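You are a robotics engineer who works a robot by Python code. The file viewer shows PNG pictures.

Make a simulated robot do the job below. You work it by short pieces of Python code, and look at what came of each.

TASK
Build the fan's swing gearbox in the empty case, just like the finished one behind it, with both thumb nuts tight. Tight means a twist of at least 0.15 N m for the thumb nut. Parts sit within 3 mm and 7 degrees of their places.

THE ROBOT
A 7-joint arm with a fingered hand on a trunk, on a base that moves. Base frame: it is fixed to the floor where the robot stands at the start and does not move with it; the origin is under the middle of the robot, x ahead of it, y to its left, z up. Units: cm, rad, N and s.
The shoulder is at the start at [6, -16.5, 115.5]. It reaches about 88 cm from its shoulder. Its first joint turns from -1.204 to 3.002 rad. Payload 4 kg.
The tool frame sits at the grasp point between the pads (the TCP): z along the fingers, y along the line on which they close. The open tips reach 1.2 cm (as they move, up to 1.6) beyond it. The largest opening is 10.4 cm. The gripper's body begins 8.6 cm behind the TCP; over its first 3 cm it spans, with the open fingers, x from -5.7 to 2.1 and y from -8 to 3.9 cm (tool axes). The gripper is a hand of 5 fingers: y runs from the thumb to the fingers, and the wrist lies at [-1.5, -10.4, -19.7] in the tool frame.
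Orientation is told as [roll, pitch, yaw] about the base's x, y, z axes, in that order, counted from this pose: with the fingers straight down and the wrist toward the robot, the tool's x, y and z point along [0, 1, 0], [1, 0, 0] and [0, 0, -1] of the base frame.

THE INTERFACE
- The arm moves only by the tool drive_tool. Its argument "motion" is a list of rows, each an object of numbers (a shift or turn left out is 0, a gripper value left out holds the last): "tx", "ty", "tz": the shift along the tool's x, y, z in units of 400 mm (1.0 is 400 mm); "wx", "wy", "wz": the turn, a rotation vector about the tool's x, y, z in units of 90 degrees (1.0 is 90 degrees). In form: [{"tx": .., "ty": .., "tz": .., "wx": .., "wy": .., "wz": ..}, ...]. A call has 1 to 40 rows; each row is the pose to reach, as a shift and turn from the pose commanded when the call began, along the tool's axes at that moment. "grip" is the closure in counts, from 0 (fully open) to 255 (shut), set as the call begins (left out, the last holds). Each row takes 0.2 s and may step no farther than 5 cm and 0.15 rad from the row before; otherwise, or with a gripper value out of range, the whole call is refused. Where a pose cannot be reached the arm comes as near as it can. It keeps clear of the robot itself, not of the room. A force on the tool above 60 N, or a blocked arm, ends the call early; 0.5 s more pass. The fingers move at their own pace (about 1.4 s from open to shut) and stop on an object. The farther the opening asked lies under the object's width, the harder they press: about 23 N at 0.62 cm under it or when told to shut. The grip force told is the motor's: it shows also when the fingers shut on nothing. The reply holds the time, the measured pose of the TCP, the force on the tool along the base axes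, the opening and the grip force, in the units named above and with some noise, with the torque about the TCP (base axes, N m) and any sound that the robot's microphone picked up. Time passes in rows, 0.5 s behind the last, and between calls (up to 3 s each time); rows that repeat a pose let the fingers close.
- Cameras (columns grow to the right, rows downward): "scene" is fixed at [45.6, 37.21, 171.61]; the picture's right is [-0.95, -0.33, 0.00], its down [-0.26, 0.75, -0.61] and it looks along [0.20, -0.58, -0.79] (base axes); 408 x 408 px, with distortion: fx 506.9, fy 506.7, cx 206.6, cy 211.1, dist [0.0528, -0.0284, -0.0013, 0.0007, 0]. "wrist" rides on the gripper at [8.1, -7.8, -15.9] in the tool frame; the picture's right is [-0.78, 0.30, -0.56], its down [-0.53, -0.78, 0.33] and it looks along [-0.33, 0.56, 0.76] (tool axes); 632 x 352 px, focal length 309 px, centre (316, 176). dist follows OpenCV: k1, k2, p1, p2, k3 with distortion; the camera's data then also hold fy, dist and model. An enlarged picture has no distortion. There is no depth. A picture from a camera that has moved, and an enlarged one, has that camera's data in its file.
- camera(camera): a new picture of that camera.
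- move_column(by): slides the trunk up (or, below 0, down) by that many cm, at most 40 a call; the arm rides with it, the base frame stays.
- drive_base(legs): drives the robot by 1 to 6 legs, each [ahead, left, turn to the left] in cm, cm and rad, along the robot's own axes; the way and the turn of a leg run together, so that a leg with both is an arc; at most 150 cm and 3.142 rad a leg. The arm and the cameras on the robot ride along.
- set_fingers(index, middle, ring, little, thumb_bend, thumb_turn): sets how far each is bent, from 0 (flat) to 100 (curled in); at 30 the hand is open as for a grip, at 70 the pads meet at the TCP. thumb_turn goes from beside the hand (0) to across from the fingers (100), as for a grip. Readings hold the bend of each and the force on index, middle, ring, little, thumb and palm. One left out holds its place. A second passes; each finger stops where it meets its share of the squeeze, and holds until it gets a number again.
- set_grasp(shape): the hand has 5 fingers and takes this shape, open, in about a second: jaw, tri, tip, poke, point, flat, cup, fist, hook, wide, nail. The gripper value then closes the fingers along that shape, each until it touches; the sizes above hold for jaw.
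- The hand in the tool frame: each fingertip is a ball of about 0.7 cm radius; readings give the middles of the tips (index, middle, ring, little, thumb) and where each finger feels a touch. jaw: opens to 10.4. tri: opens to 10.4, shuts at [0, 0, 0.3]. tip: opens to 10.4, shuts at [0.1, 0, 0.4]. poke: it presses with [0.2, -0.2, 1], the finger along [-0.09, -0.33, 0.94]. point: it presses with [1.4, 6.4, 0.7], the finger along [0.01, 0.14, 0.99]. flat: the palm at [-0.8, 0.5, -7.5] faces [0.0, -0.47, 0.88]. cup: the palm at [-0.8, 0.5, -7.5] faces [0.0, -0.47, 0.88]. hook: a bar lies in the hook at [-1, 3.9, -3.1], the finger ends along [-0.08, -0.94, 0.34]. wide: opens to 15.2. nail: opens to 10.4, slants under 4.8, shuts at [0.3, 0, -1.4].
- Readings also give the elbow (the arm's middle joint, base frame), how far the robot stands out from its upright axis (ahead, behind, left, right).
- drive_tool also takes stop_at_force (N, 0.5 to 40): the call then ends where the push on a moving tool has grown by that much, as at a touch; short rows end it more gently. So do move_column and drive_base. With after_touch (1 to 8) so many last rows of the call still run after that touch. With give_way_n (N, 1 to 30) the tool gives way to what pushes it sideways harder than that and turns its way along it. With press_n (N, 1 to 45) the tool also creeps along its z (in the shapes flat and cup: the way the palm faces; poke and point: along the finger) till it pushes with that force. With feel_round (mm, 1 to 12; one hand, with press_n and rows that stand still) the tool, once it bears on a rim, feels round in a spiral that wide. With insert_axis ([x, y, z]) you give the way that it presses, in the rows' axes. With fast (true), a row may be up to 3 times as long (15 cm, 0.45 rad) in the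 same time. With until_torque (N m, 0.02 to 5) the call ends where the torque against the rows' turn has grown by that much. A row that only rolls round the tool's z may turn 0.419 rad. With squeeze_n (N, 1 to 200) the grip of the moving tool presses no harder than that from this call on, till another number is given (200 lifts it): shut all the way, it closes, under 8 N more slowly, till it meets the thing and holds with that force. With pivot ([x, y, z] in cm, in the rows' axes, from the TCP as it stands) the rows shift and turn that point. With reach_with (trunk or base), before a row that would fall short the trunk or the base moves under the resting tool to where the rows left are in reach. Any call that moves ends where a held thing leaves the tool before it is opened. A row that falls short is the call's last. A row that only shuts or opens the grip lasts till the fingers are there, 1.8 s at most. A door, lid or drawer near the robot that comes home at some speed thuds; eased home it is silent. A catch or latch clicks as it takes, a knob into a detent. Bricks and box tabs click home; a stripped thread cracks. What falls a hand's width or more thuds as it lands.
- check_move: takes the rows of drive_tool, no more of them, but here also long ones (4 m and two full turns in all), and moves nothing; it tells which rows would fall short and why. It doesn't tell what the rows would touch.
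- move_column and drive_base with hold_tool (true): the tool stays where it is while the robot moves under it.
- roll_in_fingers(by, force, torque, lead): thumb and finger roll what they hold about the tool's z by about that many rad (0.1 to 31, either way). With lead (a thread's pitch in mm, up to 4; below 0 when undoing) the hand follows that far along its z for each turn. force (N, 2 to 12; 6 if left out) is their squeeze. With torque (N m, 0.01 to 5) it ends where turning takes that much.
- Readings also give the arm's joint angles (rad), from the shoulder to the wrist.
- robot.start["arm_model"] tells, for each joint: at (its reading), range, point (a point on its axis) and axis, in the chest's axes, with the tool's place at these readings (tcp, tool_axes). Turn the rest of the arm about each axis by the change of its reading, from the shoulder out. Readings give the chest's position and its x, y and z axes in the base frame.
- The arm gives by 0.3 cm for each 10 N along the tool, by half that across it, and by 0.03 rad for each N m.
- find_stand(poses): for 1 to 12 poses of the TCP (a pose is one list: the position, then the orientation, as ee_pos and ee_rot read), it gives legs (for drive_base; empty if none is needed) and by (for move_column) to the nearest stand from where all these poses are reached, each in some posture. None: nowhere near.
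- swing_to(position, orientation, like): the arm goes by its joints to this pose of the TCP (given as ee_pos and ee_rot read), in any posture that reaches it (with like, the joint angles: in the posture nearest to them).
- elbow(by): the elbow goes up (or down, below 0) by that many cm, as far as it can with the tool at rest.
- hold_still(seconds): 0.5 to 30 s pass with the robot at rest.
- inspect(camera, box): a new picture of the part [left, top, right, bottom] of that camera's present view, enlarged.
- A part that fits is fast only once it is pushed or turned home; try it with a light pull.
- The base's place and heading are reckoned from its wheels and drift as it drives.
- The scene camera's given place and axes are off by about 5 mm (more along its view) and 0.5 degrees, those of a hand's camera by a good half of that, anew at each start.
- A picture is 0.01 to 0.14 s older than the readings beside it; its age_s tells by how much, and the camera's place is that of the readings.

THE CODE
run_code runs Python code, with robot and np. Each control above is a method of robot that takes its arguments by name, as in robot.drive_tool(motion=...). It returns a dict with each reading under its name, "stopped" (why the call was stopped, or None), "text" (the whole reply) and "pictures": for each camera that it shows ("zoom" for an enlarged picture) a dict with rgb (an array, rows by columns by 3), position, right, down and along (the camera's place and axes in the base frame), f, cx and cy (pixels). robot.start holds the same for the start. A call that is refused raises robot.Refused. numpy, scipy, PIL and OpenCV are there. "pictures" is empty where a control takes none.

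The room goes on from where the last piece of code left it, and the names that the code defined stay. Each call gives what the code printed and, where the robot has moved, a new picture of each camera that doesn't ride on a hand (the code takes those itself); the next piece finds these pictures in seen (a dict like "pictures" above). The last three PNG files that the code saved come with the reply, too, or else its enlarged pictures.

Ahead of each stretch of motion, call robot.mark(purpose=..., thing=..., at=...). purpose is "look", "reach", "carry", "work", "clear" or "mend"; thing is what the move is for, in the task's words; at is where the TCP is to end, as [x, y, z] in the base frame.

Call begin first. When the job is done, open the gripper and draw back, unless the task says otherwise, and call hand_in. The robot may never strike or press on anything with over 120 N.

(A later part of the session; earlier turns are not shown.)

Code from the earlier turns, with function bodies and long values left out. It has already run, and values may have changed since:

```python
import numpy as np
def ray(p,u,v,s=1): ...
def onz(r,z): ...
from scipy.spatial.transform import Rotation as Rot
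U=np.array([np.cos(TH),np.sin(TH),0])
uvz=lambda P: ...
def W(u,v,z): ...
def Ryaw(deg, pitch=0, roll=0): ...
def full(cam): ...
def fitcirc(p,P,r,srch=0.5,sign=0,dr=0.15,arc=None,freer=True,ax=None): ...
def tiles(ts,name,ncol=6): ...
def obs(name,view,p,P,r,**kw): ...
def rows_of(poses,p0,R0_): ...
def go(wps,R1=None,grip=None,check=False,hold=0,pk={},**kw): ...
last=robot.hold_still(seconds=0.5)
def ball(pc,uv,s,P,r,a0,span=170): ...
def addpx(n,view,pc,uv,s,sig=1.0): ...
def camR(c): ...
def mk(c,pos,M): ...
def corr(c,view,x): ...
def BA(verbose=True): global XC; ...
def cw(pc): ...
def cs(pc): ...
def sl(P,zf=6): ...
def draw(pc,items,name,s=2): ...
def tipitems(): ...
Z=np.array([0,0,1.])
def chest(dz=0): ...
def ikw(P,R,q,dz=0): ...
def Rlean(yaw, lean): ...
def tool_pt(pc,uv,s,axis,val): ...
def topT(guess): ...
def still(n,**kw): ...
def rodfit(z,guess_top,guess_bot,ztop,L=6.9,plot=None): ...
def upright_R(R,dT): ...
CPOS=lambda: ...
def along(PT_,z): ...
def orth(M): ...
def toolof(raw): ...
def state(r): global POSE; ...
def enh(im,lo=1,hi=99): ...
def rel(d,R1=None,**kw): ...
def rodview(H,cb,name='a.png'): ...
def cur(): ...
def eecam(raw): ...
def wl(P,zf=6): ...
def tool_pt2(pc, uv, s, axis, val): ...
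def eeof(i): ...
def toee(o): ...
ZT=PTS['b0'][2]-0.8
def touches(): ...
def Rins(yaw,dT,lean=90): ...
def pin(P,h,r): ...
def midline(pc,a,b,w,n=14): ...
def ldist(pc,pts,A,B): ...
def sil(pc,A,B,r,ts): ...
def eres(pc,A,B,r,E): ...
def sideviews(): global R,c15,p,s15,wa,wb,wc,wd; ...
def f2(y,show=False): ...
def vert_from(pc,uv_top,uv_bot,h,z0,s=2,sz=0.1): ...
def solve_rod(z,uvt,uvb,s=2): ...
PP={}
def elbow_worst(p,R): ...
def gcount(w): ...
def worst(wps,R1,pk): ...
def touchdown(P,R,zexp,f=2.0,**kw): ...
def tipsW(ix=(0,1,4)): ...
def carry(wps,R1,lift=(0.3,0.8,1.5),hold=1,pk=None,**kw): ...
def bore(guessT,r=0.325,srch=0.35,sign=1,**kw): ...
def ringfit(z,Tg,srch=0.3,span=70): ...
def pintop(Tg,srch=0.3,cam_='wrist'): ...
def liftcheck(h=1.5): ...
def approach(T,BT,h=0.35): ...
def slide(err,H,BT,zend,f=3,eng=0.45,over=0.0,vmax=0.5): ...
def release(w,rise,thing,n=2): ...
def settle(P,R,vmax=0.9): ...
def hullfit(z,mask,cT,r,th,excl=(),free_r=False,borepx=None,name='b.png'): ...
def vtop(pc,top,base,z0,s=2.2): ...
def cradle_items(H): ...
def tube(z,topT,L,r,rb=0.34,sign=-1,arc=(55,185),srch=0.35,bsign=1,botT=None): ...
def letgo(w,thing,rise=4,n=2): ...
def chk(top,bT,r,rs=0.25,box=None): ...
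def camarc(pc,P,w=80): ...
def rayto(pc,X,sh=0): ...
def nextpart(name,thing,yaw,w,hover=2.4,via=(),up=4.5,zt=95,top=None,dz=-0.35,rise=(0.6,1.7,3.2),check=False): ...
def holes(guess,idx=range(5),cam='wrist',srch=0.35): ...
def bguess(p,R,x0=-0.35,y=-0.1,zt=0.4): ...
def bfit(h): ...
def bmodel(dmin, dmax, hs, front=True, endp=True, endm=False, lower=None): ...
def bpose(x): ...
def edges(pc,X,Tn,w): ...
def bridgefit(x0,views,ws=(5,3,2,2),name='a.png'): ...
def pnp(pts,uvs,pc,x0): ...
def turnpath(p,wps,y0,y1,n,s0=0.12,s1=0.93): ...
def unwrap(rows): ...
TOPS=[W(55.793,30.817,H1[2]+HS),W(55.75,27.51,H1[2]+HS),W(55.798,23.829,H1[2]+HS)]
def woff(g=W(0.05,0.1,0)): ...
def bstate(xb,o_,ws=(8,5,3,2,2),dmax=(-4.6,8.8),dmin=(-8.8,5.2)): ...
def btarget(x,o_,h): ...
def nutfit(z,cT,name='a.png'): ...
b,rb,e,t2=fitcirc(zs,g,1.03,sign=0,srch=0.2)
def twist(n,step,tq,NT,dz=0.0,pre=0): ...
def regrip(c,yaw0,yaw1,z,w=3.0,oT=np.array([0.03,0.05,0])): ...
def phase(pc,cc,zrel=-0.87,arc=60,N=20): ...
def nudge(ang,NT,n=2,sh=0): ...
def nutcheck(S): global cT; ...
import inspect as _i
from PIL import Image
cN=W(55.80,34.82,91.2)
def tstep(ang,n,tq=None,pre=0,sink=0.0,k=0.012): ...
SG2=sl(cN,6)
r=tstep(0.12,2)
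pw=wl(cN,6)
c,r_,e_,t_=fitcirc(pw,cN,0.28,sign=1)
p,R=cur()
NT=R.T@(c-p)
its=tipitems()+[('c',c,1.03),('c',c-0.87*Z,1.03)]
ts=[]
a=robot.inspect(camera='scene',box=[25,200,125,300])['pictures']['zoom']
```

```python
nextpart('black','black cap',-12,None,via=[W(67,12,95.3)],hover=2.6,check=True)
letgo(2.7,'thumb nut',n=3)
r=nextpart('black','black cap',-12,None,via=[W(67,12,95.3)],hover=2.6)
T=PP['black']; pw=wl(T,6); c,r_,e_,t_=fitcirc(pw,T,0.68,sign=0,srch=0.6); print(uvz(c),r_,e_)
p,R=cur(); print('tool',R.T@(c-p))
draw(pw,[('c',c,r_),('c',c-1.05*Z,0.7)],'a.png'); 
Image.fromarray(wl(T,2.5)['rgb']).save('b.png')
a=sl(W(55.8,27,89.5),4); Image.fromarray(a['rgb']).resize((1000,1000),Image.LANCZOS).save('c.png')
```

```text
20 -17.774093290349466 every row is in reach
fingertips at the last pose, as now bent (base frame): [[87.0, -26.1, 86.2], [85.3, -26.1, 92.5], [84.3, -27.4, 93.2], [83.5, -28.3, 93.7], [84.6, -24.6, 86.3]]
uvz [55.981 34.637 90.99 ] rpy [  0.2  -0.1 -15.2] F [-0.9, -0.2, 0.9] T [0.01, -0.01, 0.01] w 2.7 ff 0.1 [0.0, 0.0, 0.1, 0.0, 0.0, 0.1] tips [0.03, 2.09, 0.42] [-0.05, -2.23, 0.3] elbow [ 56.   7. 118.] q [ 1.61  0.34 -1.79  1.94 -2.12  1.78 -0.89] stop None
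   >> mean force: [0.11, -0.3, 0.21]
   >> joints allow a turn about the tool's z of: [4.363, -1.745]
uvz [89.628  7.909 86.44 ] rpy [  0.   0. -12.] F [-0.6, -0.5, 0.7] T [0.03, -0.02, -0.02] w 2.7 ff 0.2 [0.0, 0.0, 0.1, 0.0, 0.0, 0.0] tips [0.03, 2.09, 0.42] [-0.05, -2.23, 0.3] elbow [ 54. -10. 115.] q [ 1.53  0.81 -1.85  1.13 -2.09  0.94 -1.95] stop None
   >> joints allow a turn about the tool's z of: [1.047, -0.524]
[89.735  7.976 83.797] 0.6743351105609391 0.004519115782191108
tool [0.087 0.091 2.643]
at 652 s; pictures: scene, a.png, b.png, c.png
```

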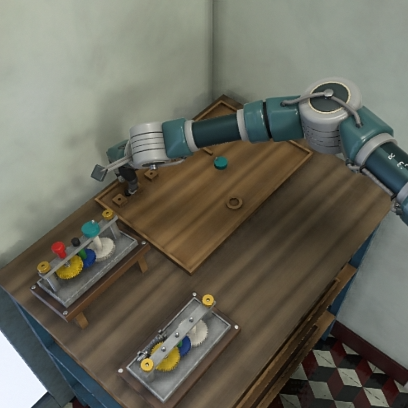

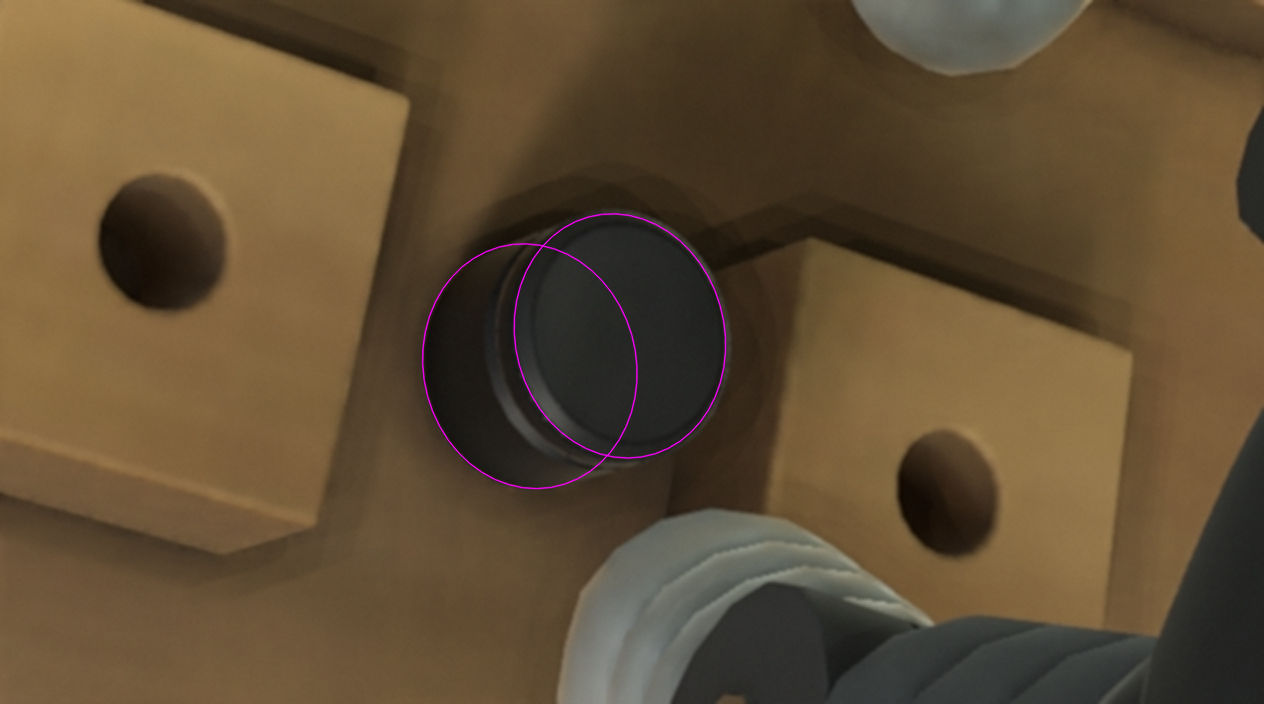

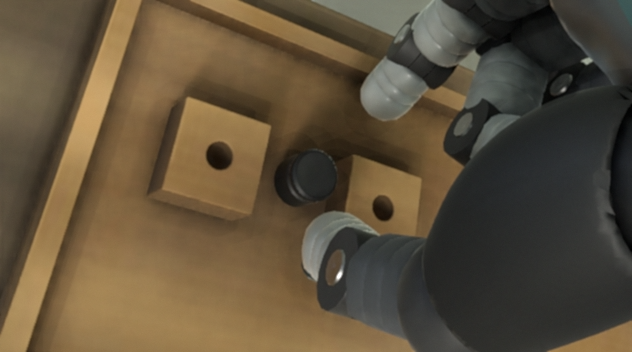

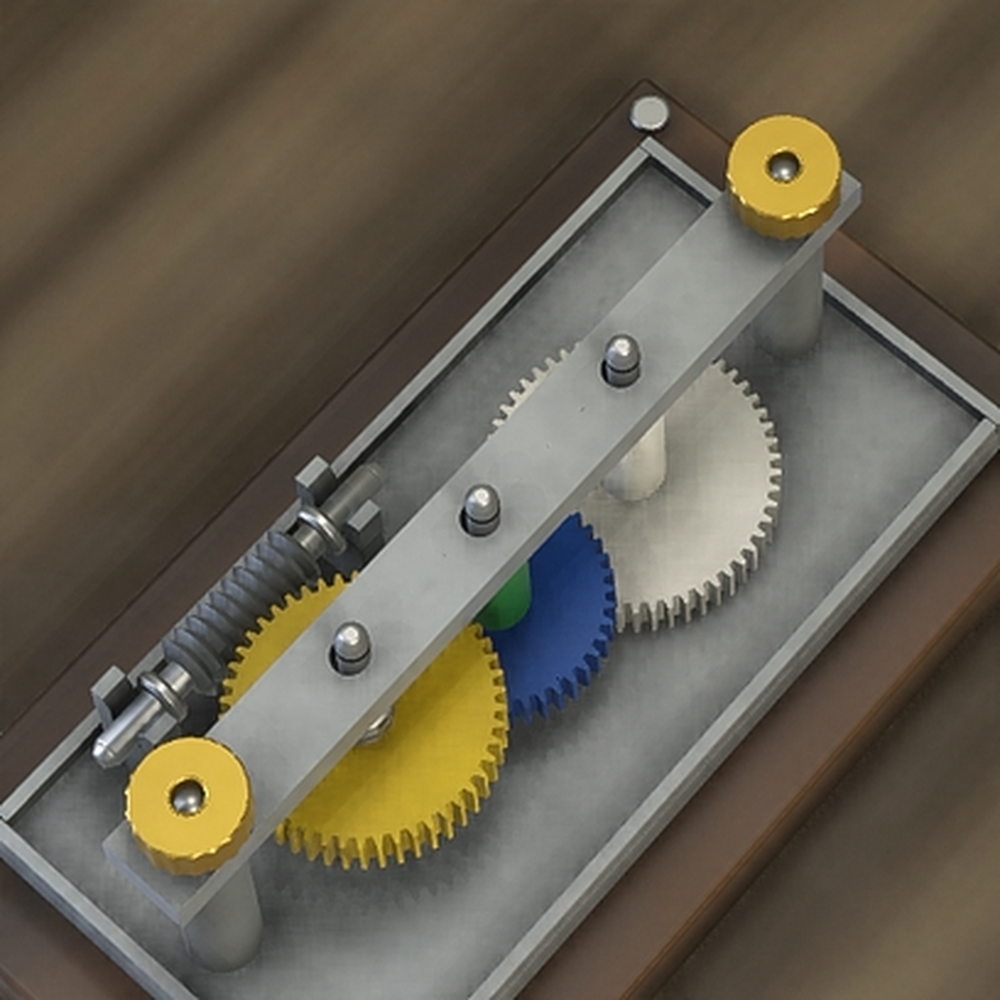

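```python
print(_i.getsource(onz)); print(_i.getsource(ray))
for px in [(810,240),(1132,352),(768,510),(408,98),(315,525)]:
    print(px,np.round(uvz(onz(pw,np.array(px)/2,ZT+1.2)),2))
b,rb,eb,_=fitcirc(pw,c-1.05*Z,0.7,srch=0.15,arc=(60,200),freer=False); print('base',uvz(b),eb)
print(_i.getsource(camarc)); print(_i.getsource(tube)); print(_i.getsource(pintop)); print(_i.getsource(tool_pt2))
```

```text
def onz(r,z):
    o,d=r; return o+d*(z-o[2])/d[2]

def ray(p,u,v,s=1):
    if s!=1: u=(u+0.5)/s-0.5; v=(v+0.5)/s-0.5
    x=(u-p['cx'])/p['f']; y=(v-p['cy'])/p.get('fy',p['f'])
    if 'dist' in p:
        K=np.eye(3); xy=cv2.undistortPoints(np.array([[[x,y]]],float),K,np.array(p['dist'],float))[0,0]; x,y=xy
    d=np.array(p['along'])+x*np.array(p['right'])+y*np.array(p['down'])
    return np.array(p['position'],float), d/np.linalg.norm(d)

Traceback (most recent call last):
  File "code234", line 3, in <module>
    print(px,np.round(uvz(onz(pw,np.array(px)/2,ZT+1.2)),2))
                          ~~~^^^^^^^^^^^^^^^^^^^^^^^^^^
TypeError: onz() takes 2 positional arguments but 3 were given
at 652 s; pictures: none, as the robot has not moved
```

```python
for px in [(810,240),(1132,352),(768,510),(408,98),(315,525)]:
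    print(px,np.round(uvz(onz(ray(pw,*px,s=2),ZT+1.2)),2))
b,rb,eb,_=fitcirc(pw,c-1.05*Z,0.7,srch=0.15,arc=(60,200),freer=False); print('base',uvz(b),eb)
```

```text
(810, 240) [90.56  6.96 83.95]
(1132, 352) [90.55  4.62 83.95]
(768, 510) [88.99  6.95 83.95]
(408, 98) [90.58  9.6  83.95]
(315, 525) [88.23  9.6  83.95]
base [89.729  7.97  82.747] 0.0014374384736106638
at 652 s; pictures: none, as the robot has not moved
```

```python
cB=c.copy(); p,R=cur(); R=Ryaw(-12); P=cB-R@np.array([0.03,-0.08,0])
touchdown(P,R,84.0,f=2.0)
pw=wl(cB,6); c,r_,e_,t_=fitcirc(pw,cB,0.675,sign=0,srch=0.4); print(uvz(c),r_,e_)
p,R=cur(); print('tool',R.T@(c-p))
draw(wl(cB,4),tipitems()+[('c',c,r_),('c',c-1.05*Z,0.7)],'a.png');
```

```text
uvz [89.821  7.856 84.16 ] rpy [  0.   -0.1 -12. ] F [0.0, -1.0, 0.4] T [-0.01, -0.03, 0.0] w 2.7 ff 0.0 [0.7, 0.0, 0.1, 0.0, 0.0, 0.1] tips [-0.04, 2.01, 0.29] [-0.05, -2.23, 0.3] elbow [ 54.  -8. 114.] q [ 1.49  0.78 -1.86  1.09 -2.1   0.9  -1.94] stop stopped in row 9: the force on the tool changed by as much as was asked; the commanded pose now lies on the row's line, as far along as the tool got
   >> touch: [[0.3, 2.15, 1.3], -, -, -, -]
   >> joints allow a turn about the tool's z of: [1.047, -0.524]
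   >> stopped in row 9: the force on the tool changed by as much as was asked; the commanded pose now lies on the row's line, as far along as the tool got
[89.781  7.837 83.797] 0.7143069299971091 0.00709392134645459
tool [-0.027 -0.036  0.363]
at 654 s; pictures: scene, a.png
```

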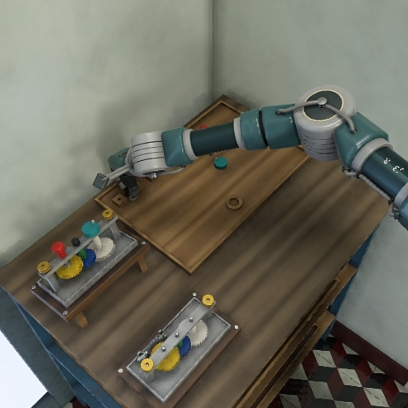

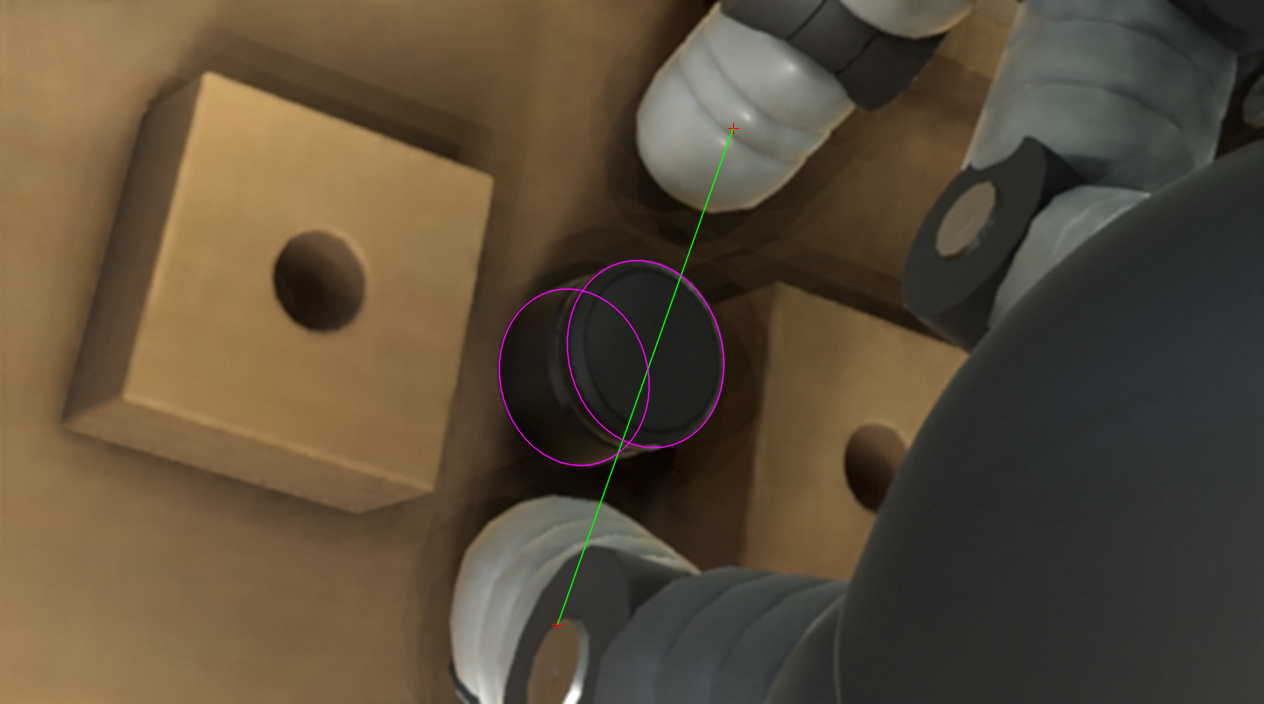

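```python
p,R=cur(); p1=p-0.08*Z
r=state(robot.drive_tool(motion=rows_of([(p1,R)]*5,p,R),grip=255,squeeze_n=6)); print(last['fingertips'])
pw=wl(cB,6); c,r_,e_,t_=fitcirc(pw,cB,0.675,sign=0,srch=0.4,freer=False); print(uvz(c),r_,e_)
p,R=cur(); print('tool',R.T@(c-p))
draw(pw,tipitems()+[('c',c,r_),('c',c-1.05*Z,0.7)],'a.png');
```

```text
uvz [89.703  7.799 84.   ] rpy [  0.   -0.1 -12. ] F [-0.4, -0.5, 2.3] T [-0.06, -0.04, 0.01] w 0.79 ff 6.2 [7.6, 0.1, 0.0, 0.0, 5.8, 0.0] tips [0.14, 0.85, 0.38] [0.04, -1.4, 0.27] elbow [ 54.  -9. 114.] q [ 1.49  0.78 -1.86  1.09 -2.1   0.9  -1.94] stop None
   >> mean force: [0.21, -0.45, 2.27]
   >> touch: [[0.38, 0.59, 0.57], -, -, -, [0.09, -0.83, 0.31]]
   >> joints allow a turn about the tool's z of: [1.047, -0.524]
[[0.14, 0.85, 0.38], [-0.77, -0.33, -5.71], [-2.52, -0.69, -6.34], [-3.64, -0.72, -6.84], [0.04, -1.4, 0.27]]
[89.635  8.149 83.797] 0.675 0.025597772004032793
tool [ 0.328 -0.14   0.203]
at 657 s; pictures: scene, a.png
```

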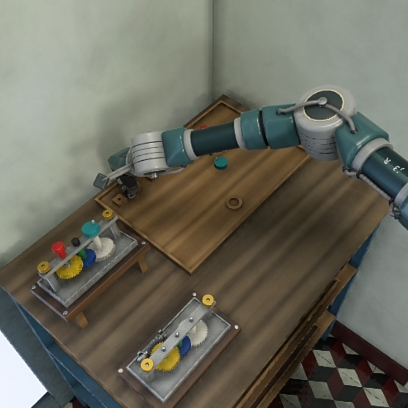

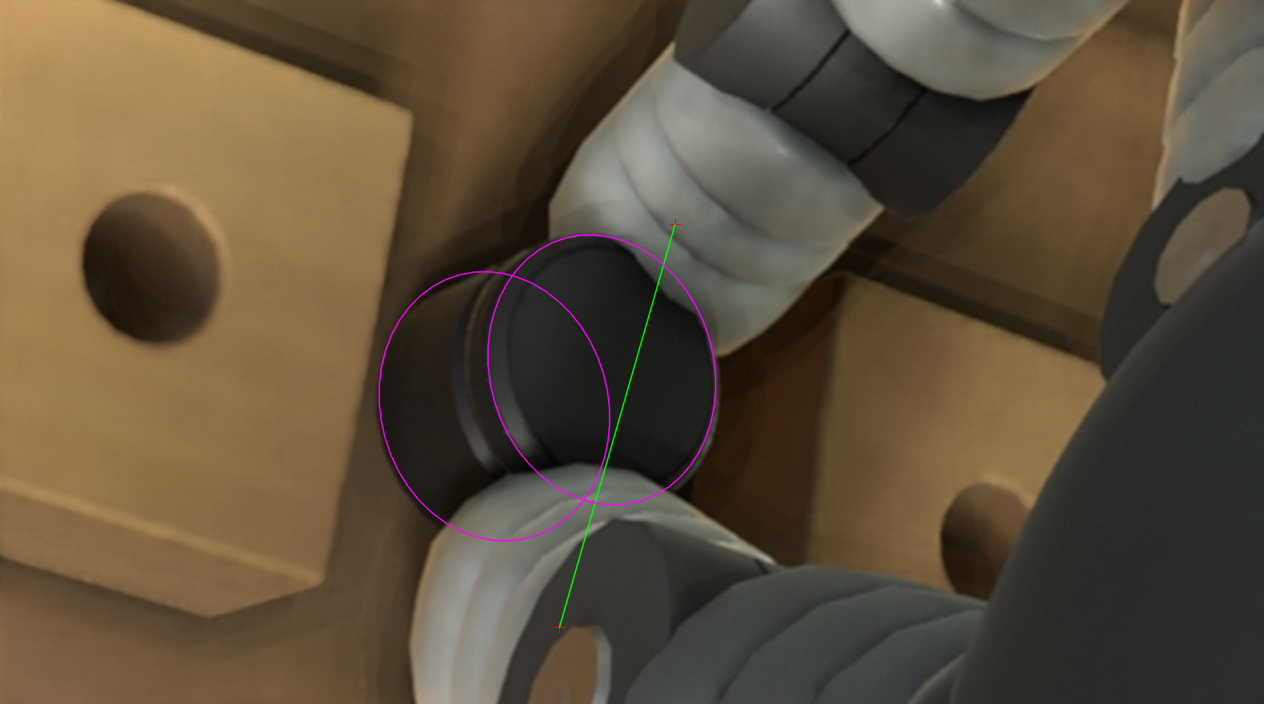

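```python
pw2=wl(cB,6)
for q in (pw,pw2):
    b,rb,eb,_=fitcirc(q,c-1.05*Z,0.7,srch=0.2,arc=(75,165),freer=False); print('base',uvz(b),eb,R.T@(b-p))
    c2,r2,e2,_=fitcirc(q,c,0.69,srch=0.1,arc=(-110,-50),freer=False); print('top',uvz(c2),e2)
print(uvz(onz(ray(pw,412,118,s=2),ZT+1.2)),uvz(onz(ray(pw,843,275,s=2),ZT+1.2)))
draw(pw2,tipitems()+[('c',c,r_),('c',c-1.05*Z,0.7)],'a.png');
a=sl(cB,6); Image.fromarray(a['rgb']).resize((816,816),Image.LANCZOS).save('b.png')
```

```text
base [89.594  8.152 82.747] 0.001837396930509605 [ 0.323 -0.183  1.253]
top [89.579  8.139 83.797] 0.005715215597212608
base [89.594  8.152 82.747] 0.0017399224827215898 [ 0.323 -0.183  1.253]
top [89.579  8.138 83.797] 0.006975508990430146
[90.479  9.532 83.948] [90.482  6.893 83.948]
at 657 s; pictures: a.png, b.png
```

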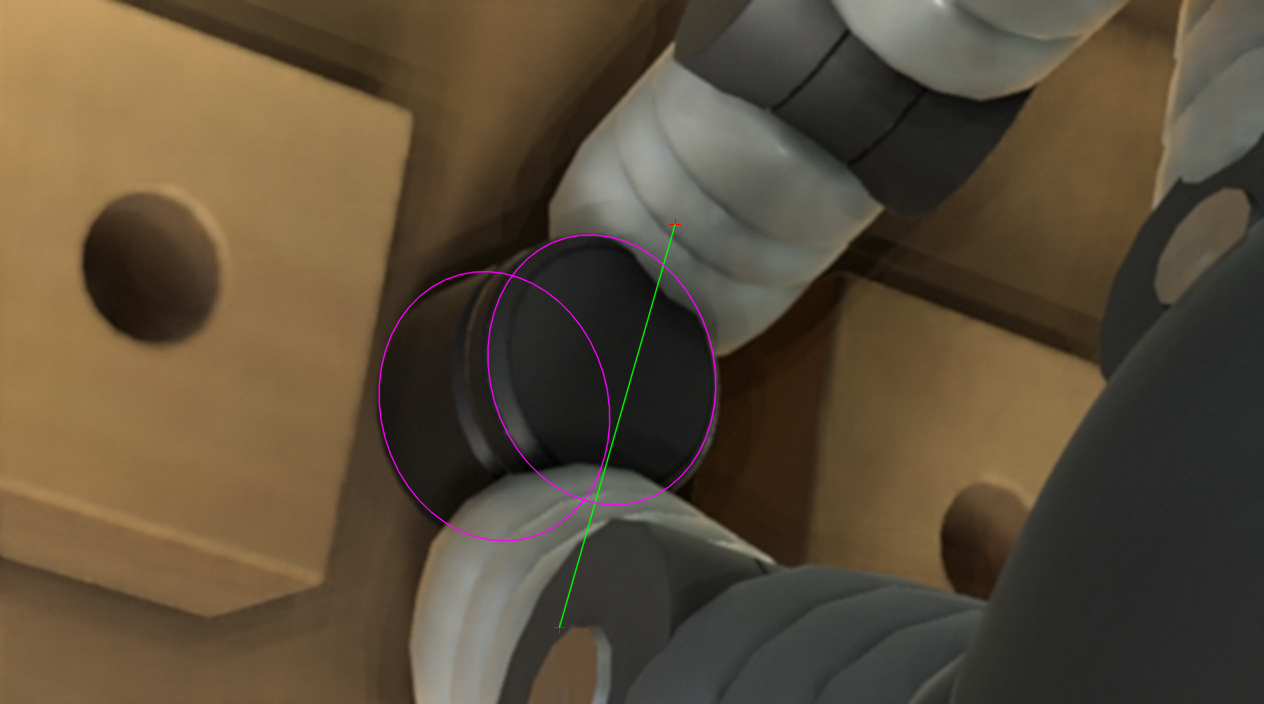

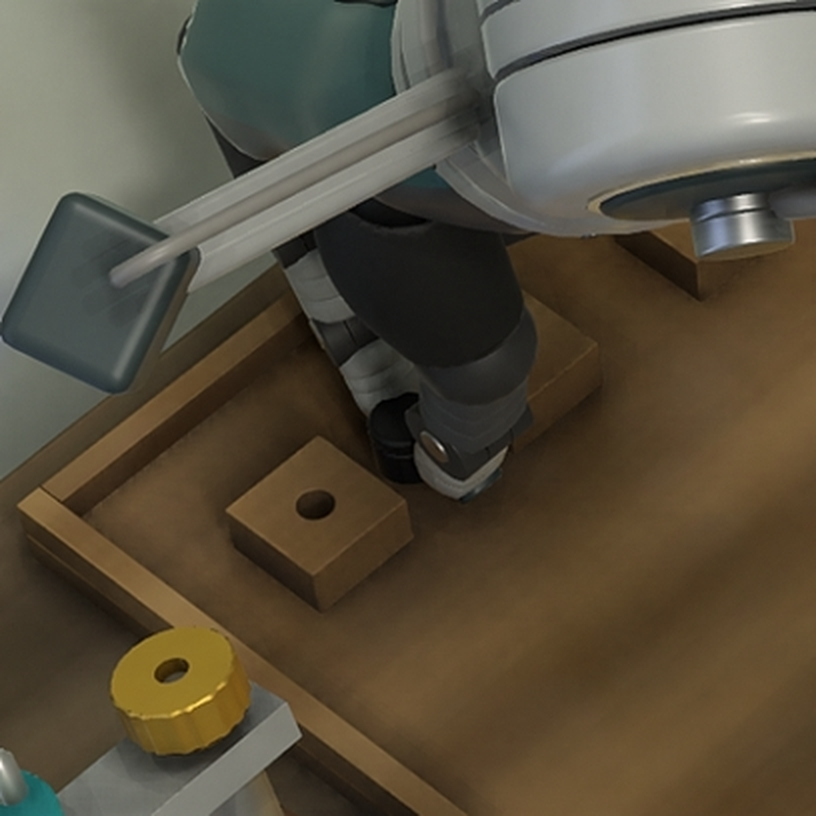

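```python
def capfit(topT,L,r,rt=None,show='a.png',arcb=(75,165),arct=(-115,-45),srch=0.3):
    p,R=cur(); z=wl(p+R@topT,6); ax=(R[:,1],R[:,0])
    t,_,e1,_=fitcirc(z,p+R@topT,rt or r-0.01,srch=srch*0.5,arc=arct,freer=False,ax=ax)
    b,_,e2,_=fitcirc(z,p+R@(topT+[0,0,L]),r,srch=srch,arc=arcb,freer=False,ax=ax)
    tT,bT=R.T@(t-p),R.T@(b-p); print('top',tT,'%.3f'%e1,'base',bT,'%.3f'%e2)
    draw(z,tipitems()+[('c',t,rt or r-0.01),('c',b,r)],show); return tT,bT,z
p,R=cur(); robot.mark(purpose='carry',thing='black cap',at=list(TOPS[1]+0.2*Z))
r=state(robot.drive_tool(motion=rows_of([(p+0.2*Z,R),(p+0.4*Z,R)],p,R)))
tT,bT,z=capfit(np.array([0.32,-0.18,0.2]),1.05,0.7)
```

```text
uvz [89.64   8.043 84.35 ] rpy [  0.   0. -12.] F [0.2, 0.3, -0.1] T [-0.02, -0.02, 0.02] w 0.56 ff 3.1 [3.0, 0.0, 0.0, 0.1, 3.1, 0.0] tips [0.1, 0.97, 0.52] [0.04, -1.4, 0.27] elbow [ 54.  -9. 114.] q [ 1.49  0.79 -1.86  1.09 -2.1   0.9  -1.94] stop None
   >> touch: [[0.26, 0.51, 0.51], -, -, -, [0.15, -0.8, 0.29]]
   >> joints allow a turn about the tool's z of: [1.047, -0.524]
top [ 0.361 -0.17   0.2  ] 0.002 base [ 0.366 -0.188  1.25 ] 0.001
at 657 s; pictures: scene, a.png
```

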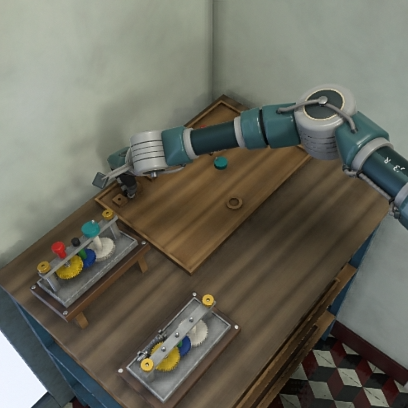

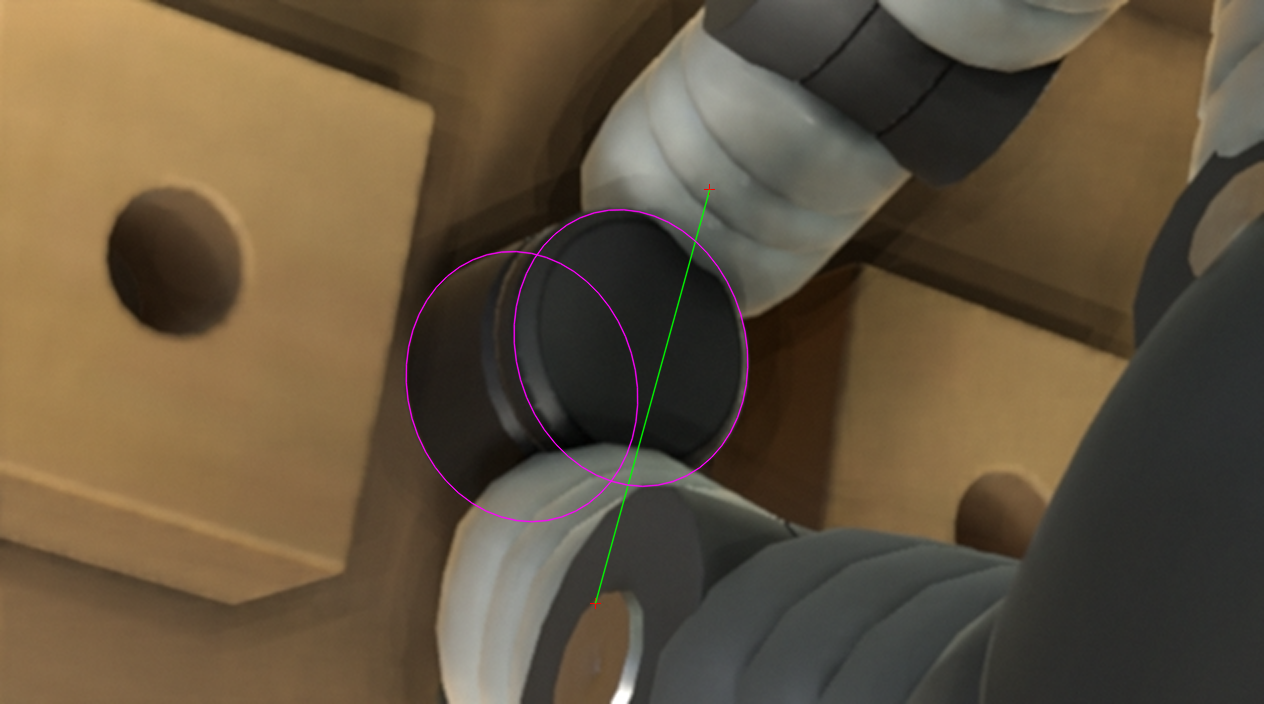

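```python
p,R=cur(); robot.mark(purpose='mend',thing='black cap',at=list(p-0.3*Z))
state(robot.drive_tool(motion=rows_of([(p-0.2*Z,R),(p-0.31*Z,R)],p,R)))
p,R=cur(); p1=p+R@np.array([0.30,-0.02,0])
state(robot.drive_tool(motion=rows_of([(p,R),(p1,R),(p1,R)],p,R),grip=gcount(2.0))); print(last['fingertips'])
p,R=cur(); zt=p[2]-83.8
tT,bT,z=capfit(np.array([0.05,-0.17,zt]),1.05,0.7)
p,R=cur(); print(uvz(p+R@bT))
```

```text
uvz [89.734  7.94  84.17 ] rpy [  0.   -0.1 -12. ] F [-0.2, -0.6, 1.6] T [-0.02, -0.02, -0.04] w 0.56 ff 3.0 [4.5, 0.1, 0.0, 0.2, 3.1, 0.0] tips [0.1, 0.97, 0.52] [0.04, -1.4, 0.27] elbow [ 54.  -9. 115.] q [ 1.49  0.78 -1.86  1.09 -2.1   0.9  -1.93] stop None
   >> touch: [[0.29, 0.65, 0.68], -, -, -, [0.22, -0.79, 0.31]]
   >> joints allow a turn about the tool's z of: [1.047, -0.524]
uvz [89.744  8.105 84.   ] rpy [  0.   -0.1 -12. ] F [0.3, -0.3, 0.3] T [-0.05, 0.0, 0.0] w 2.05 ff 0.1 [0.6, 0.0, 0.1, 0.0, 0.0, 0.0] tips [0.04, 1.83, 0.45] [0.0, -1.73, 0.16] elbow [ 54.  -9. 114.] q [ 1.49  0.78 -1.86  1.09 -2.1   0.9  -1.93] stop None
   >> touch: [[0.36, 1.97, 1.35], -, -, -, -]
   >> joints allow a turn about the tool's z of: [1.047, -0.524]
[[0.04, 1.83, 0.45], [-0.91, -0.3, -4.75], [-2.49, -0.69, -5.61], [-3.72, -0.88, -6.19], [0.0, -1.73, 0.16]]
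top [ 0.146 -0.177  0.2  ] 0.004 base [ 0.125 -0.224  1.25 ] 0.007
[89.554  8.274 82.75 ]
at 660 s; pictures: scene, a.png
```

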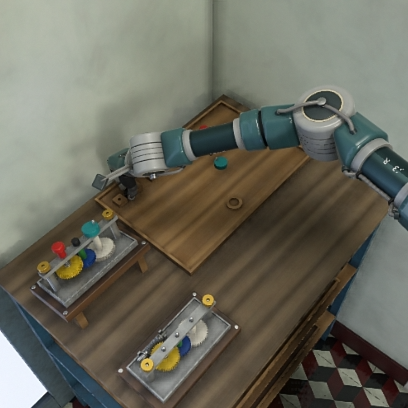

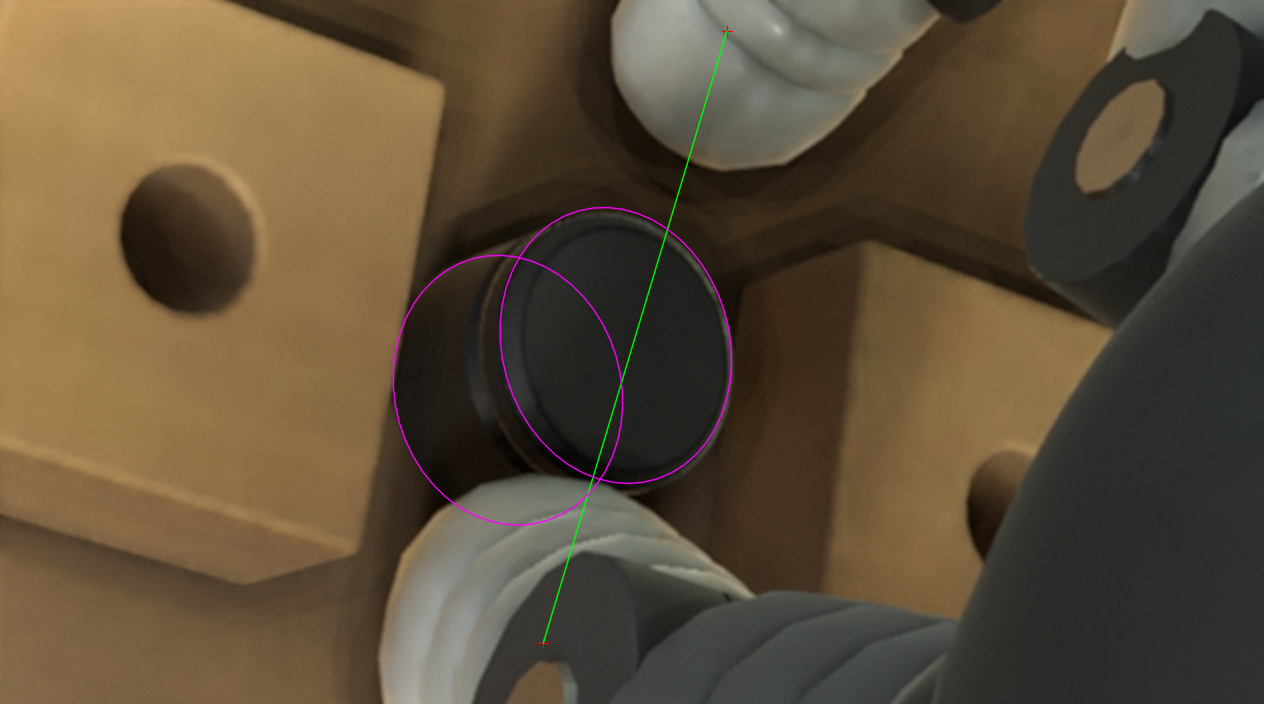

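```python
p,R=cur(); cw_=p+R@np.array([0.14,-0.19,0]); R1=Ryaw(-8); p1=cw_-R1@np.array([0.0,-0.14,0])+0.03*Z
state(robot.drive_tool(motion=rows_of([(p1,R1)]*2,p,R)))
p,R=cur(); tT,bT,z=capfit(np.array([0.0,-0.14,0.23]),1.05,0.7,show='b.png')
dx=np.clip((tT[0]+bT[0])/2-0.0,-0.2,0.2); dx=dx if abs(dx)>0.04 else 0
r=state(robot.drive_tool(motion=rows_of([(p+R@np.array([dx,0,0]),R)]*4,p,R),grip=255,squeeze_n=4)); print(last['fingertips'])
tT,bT,z=capfit(np.array([0.05,-0.17,0.23]),1.05,0.7)
```

```text
uvz [89.608  8.342 84.19 ] rpy [-0.1  0.1 -8.5] F [0.4, 1.2, 0.2] T [0.01, 0.02, 0.04] w 2.29 ff 0.1 [0.0, 0.0, 0.0, 0.1, 0.1, 0.0] tips [-0.08, 1.67, 0.36] [-0.05, -1.87, 0.31] elbow [ 54.  -9. 114.] q [ 1.49  0.79 -1.85  1.1  -2.08  0.87 -2.  ] stop None
   >> joints allow a turn about the tool's z of: [1.047, -0.524]
top [-0.018 -0.071  0.23 ] 0.003 base [-0.018 -0.096  1.28 ] 0.006
uvz [89.617  8.345 84.22 ] rpy [-0.1  0.  -8.5] F [0.8, 0.4, 0.1] T [0.02, 0.02, -0.01] w 1.07 ff 4.2 [3.7, 0.0, 0.1, 0.1, 3.7, 0.0] tips [0.06, 1.2, 0.47] [0.04, -1.39, 0.3] elbow [ 54.  -9. 114.] q [ 1.49  0.79 -1.85  1.1  -2.08  0.87 -2.  ] stop None
   >> mean force: [0.14, 0.13, -0.01]
   >> touch: [[0.1, 0.64, 0.35], -, -, -, [0.17, -0.77, 0.24]]
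   >> joints allow a turn about the tool's z of: [1.047, -0.524]
[[0.06, 1.2, 0.47], [-0.92, -0.29, -5.27], [-2.51, -0.7, -6.07], [-3.59, -0.66, -6.73], [0.04, -1.39, 0.3]]
top [0.01  0.051 0.23 ] 0.005 base [0.002 0.018 1.28 ] 0.006
at 663 s; pictures: scene, b.png, a.png
```

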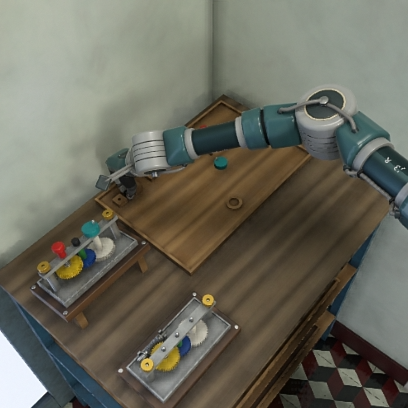

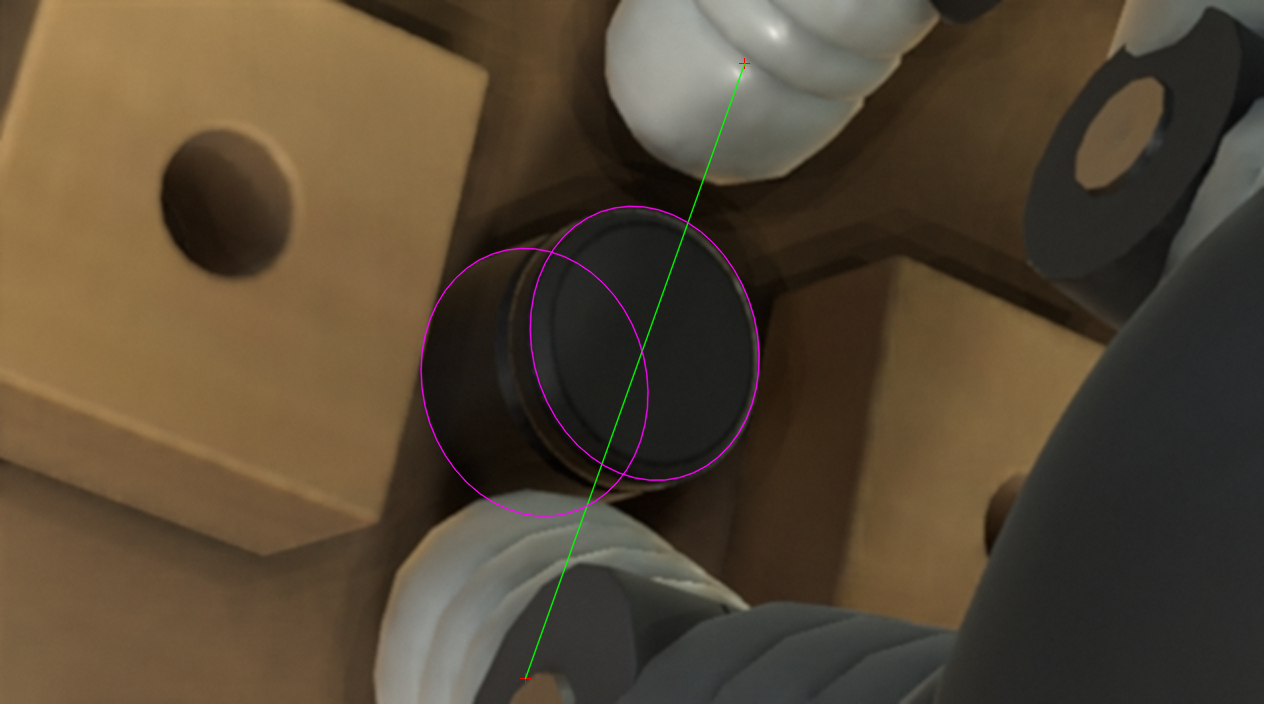

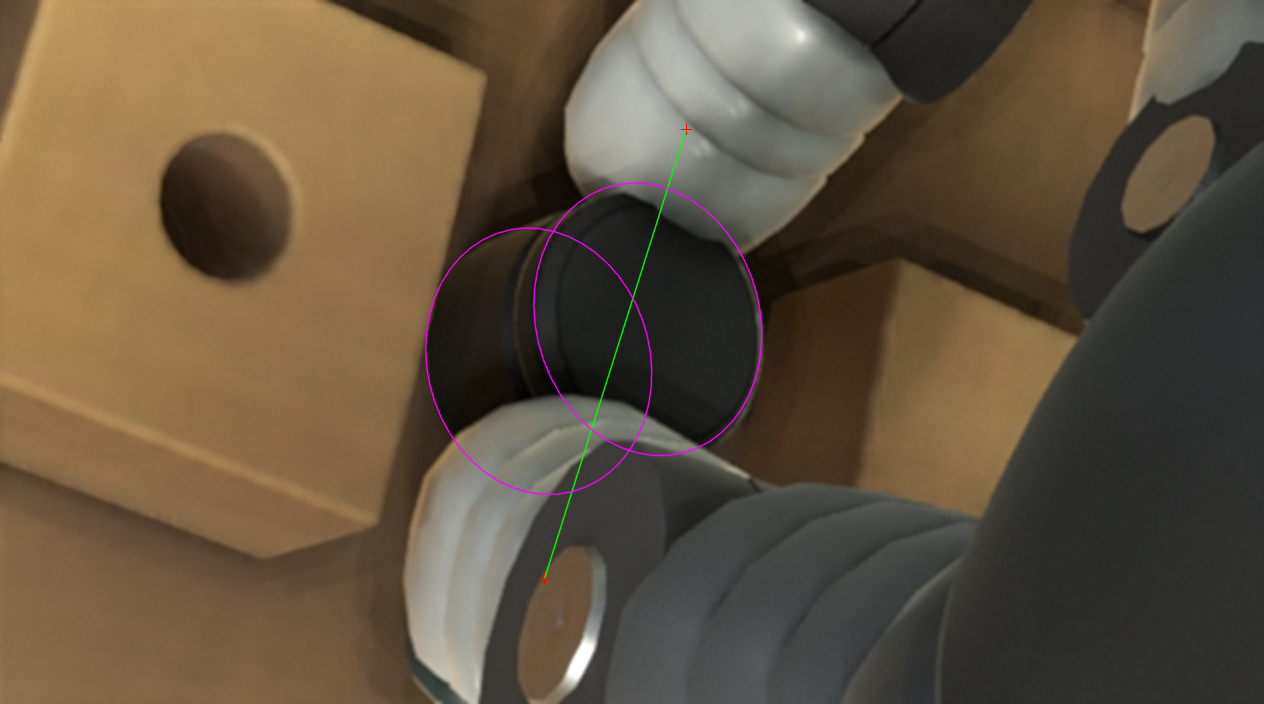

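```python
robot.mark(purpose='carry',thing='black cap',at=list(TOPS[1]+0.3*Z))
ok=liftcheck(1.6); tT,bT,z=capfit(np.array([0.02,0.0,0.27]),1.05,0.7,show='b.png')
if ok and abs(tT[0])<0.2:
    R1=Ryaw(20); Ph=TOPS[1]+1.2*Z-R1@bT; p,R=cur()
    carry([np.r_[p[:2],89]-1.5*U,W(80,8.5,94),W(66,14,95.5),Ph+1.8*Z,Ph],R1,lift=(),pk=dict(vmax=3.8,rc=5))
    tT,bT,z=capfit(np.array([0.02,0.0,0.27]),1.05,0.7)
    c,t=pintop(TOPS[1]); ZS=sl(TOPS[1]+0.8*Z,6); Image.fromarray(ZS['rgb']).resize((816,816),Image.LANCZOS).save('c.png')
```

```text
uvz [89.719  8.332 85.86 ] rpy [-0.1  0.  -8.4] F [-0.2, -0.1, -0.2] T [-0.03, -0.02, -0.04] w 1.07 ff 3.3 [3.9, 0.0, 0.1, 0.1, 3.8, 0.0] tips [0.06, 1.2, 0.47] [0.04, -1.39, 0.3] elbow [ 54.  -9. 115.] q [ 1.51  0.8  -1.84  1.11 -2.07  0.9  -2.02] stop None
   >> touch: [[-0.02, 0.62, 0.42], -, -, -, [0.12, -0.75, 0.31]]
   >> joints allow a turn about the tool's z of: [1.047, -0.524]
top [-0.004  0.018  0.27 ] 0.003 base [-0.027  0.02   1.32 ] 0.001
uvz [55.627 27.404 93.15 ] rpy [ 0.2  0.2 20.1] F [-1.0, -0.3, -0.3] T [-0.02, 0.05, 0.03] w 1.07 ff 3.7 [3.7, 0.1, 0.0, 0.0, 3.6, 0.1] tips [0.06, 1.2, 0.47] [0.04, -1.39, 0.3] elbow [ 54.  -8. 119.] q [ 1.69  0.77 -1.82  2.28 -2.27  1.41 -1.49] stop None
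   >> touch: [[0.04, 0.71, 0.46], -, -, -, [0.11, -0.72, 0.32]]
   >> joints allow a turn about the tool's z of: [5.061, -1.047]
top [0.008 0.026 0.27 ] 0.002 base [-0.015  0.027  1.32 ] 0.003
top [55.811 27.652 90.857] score 50
at 667 s; pictures: scene, b.png, a.png, c.png
```

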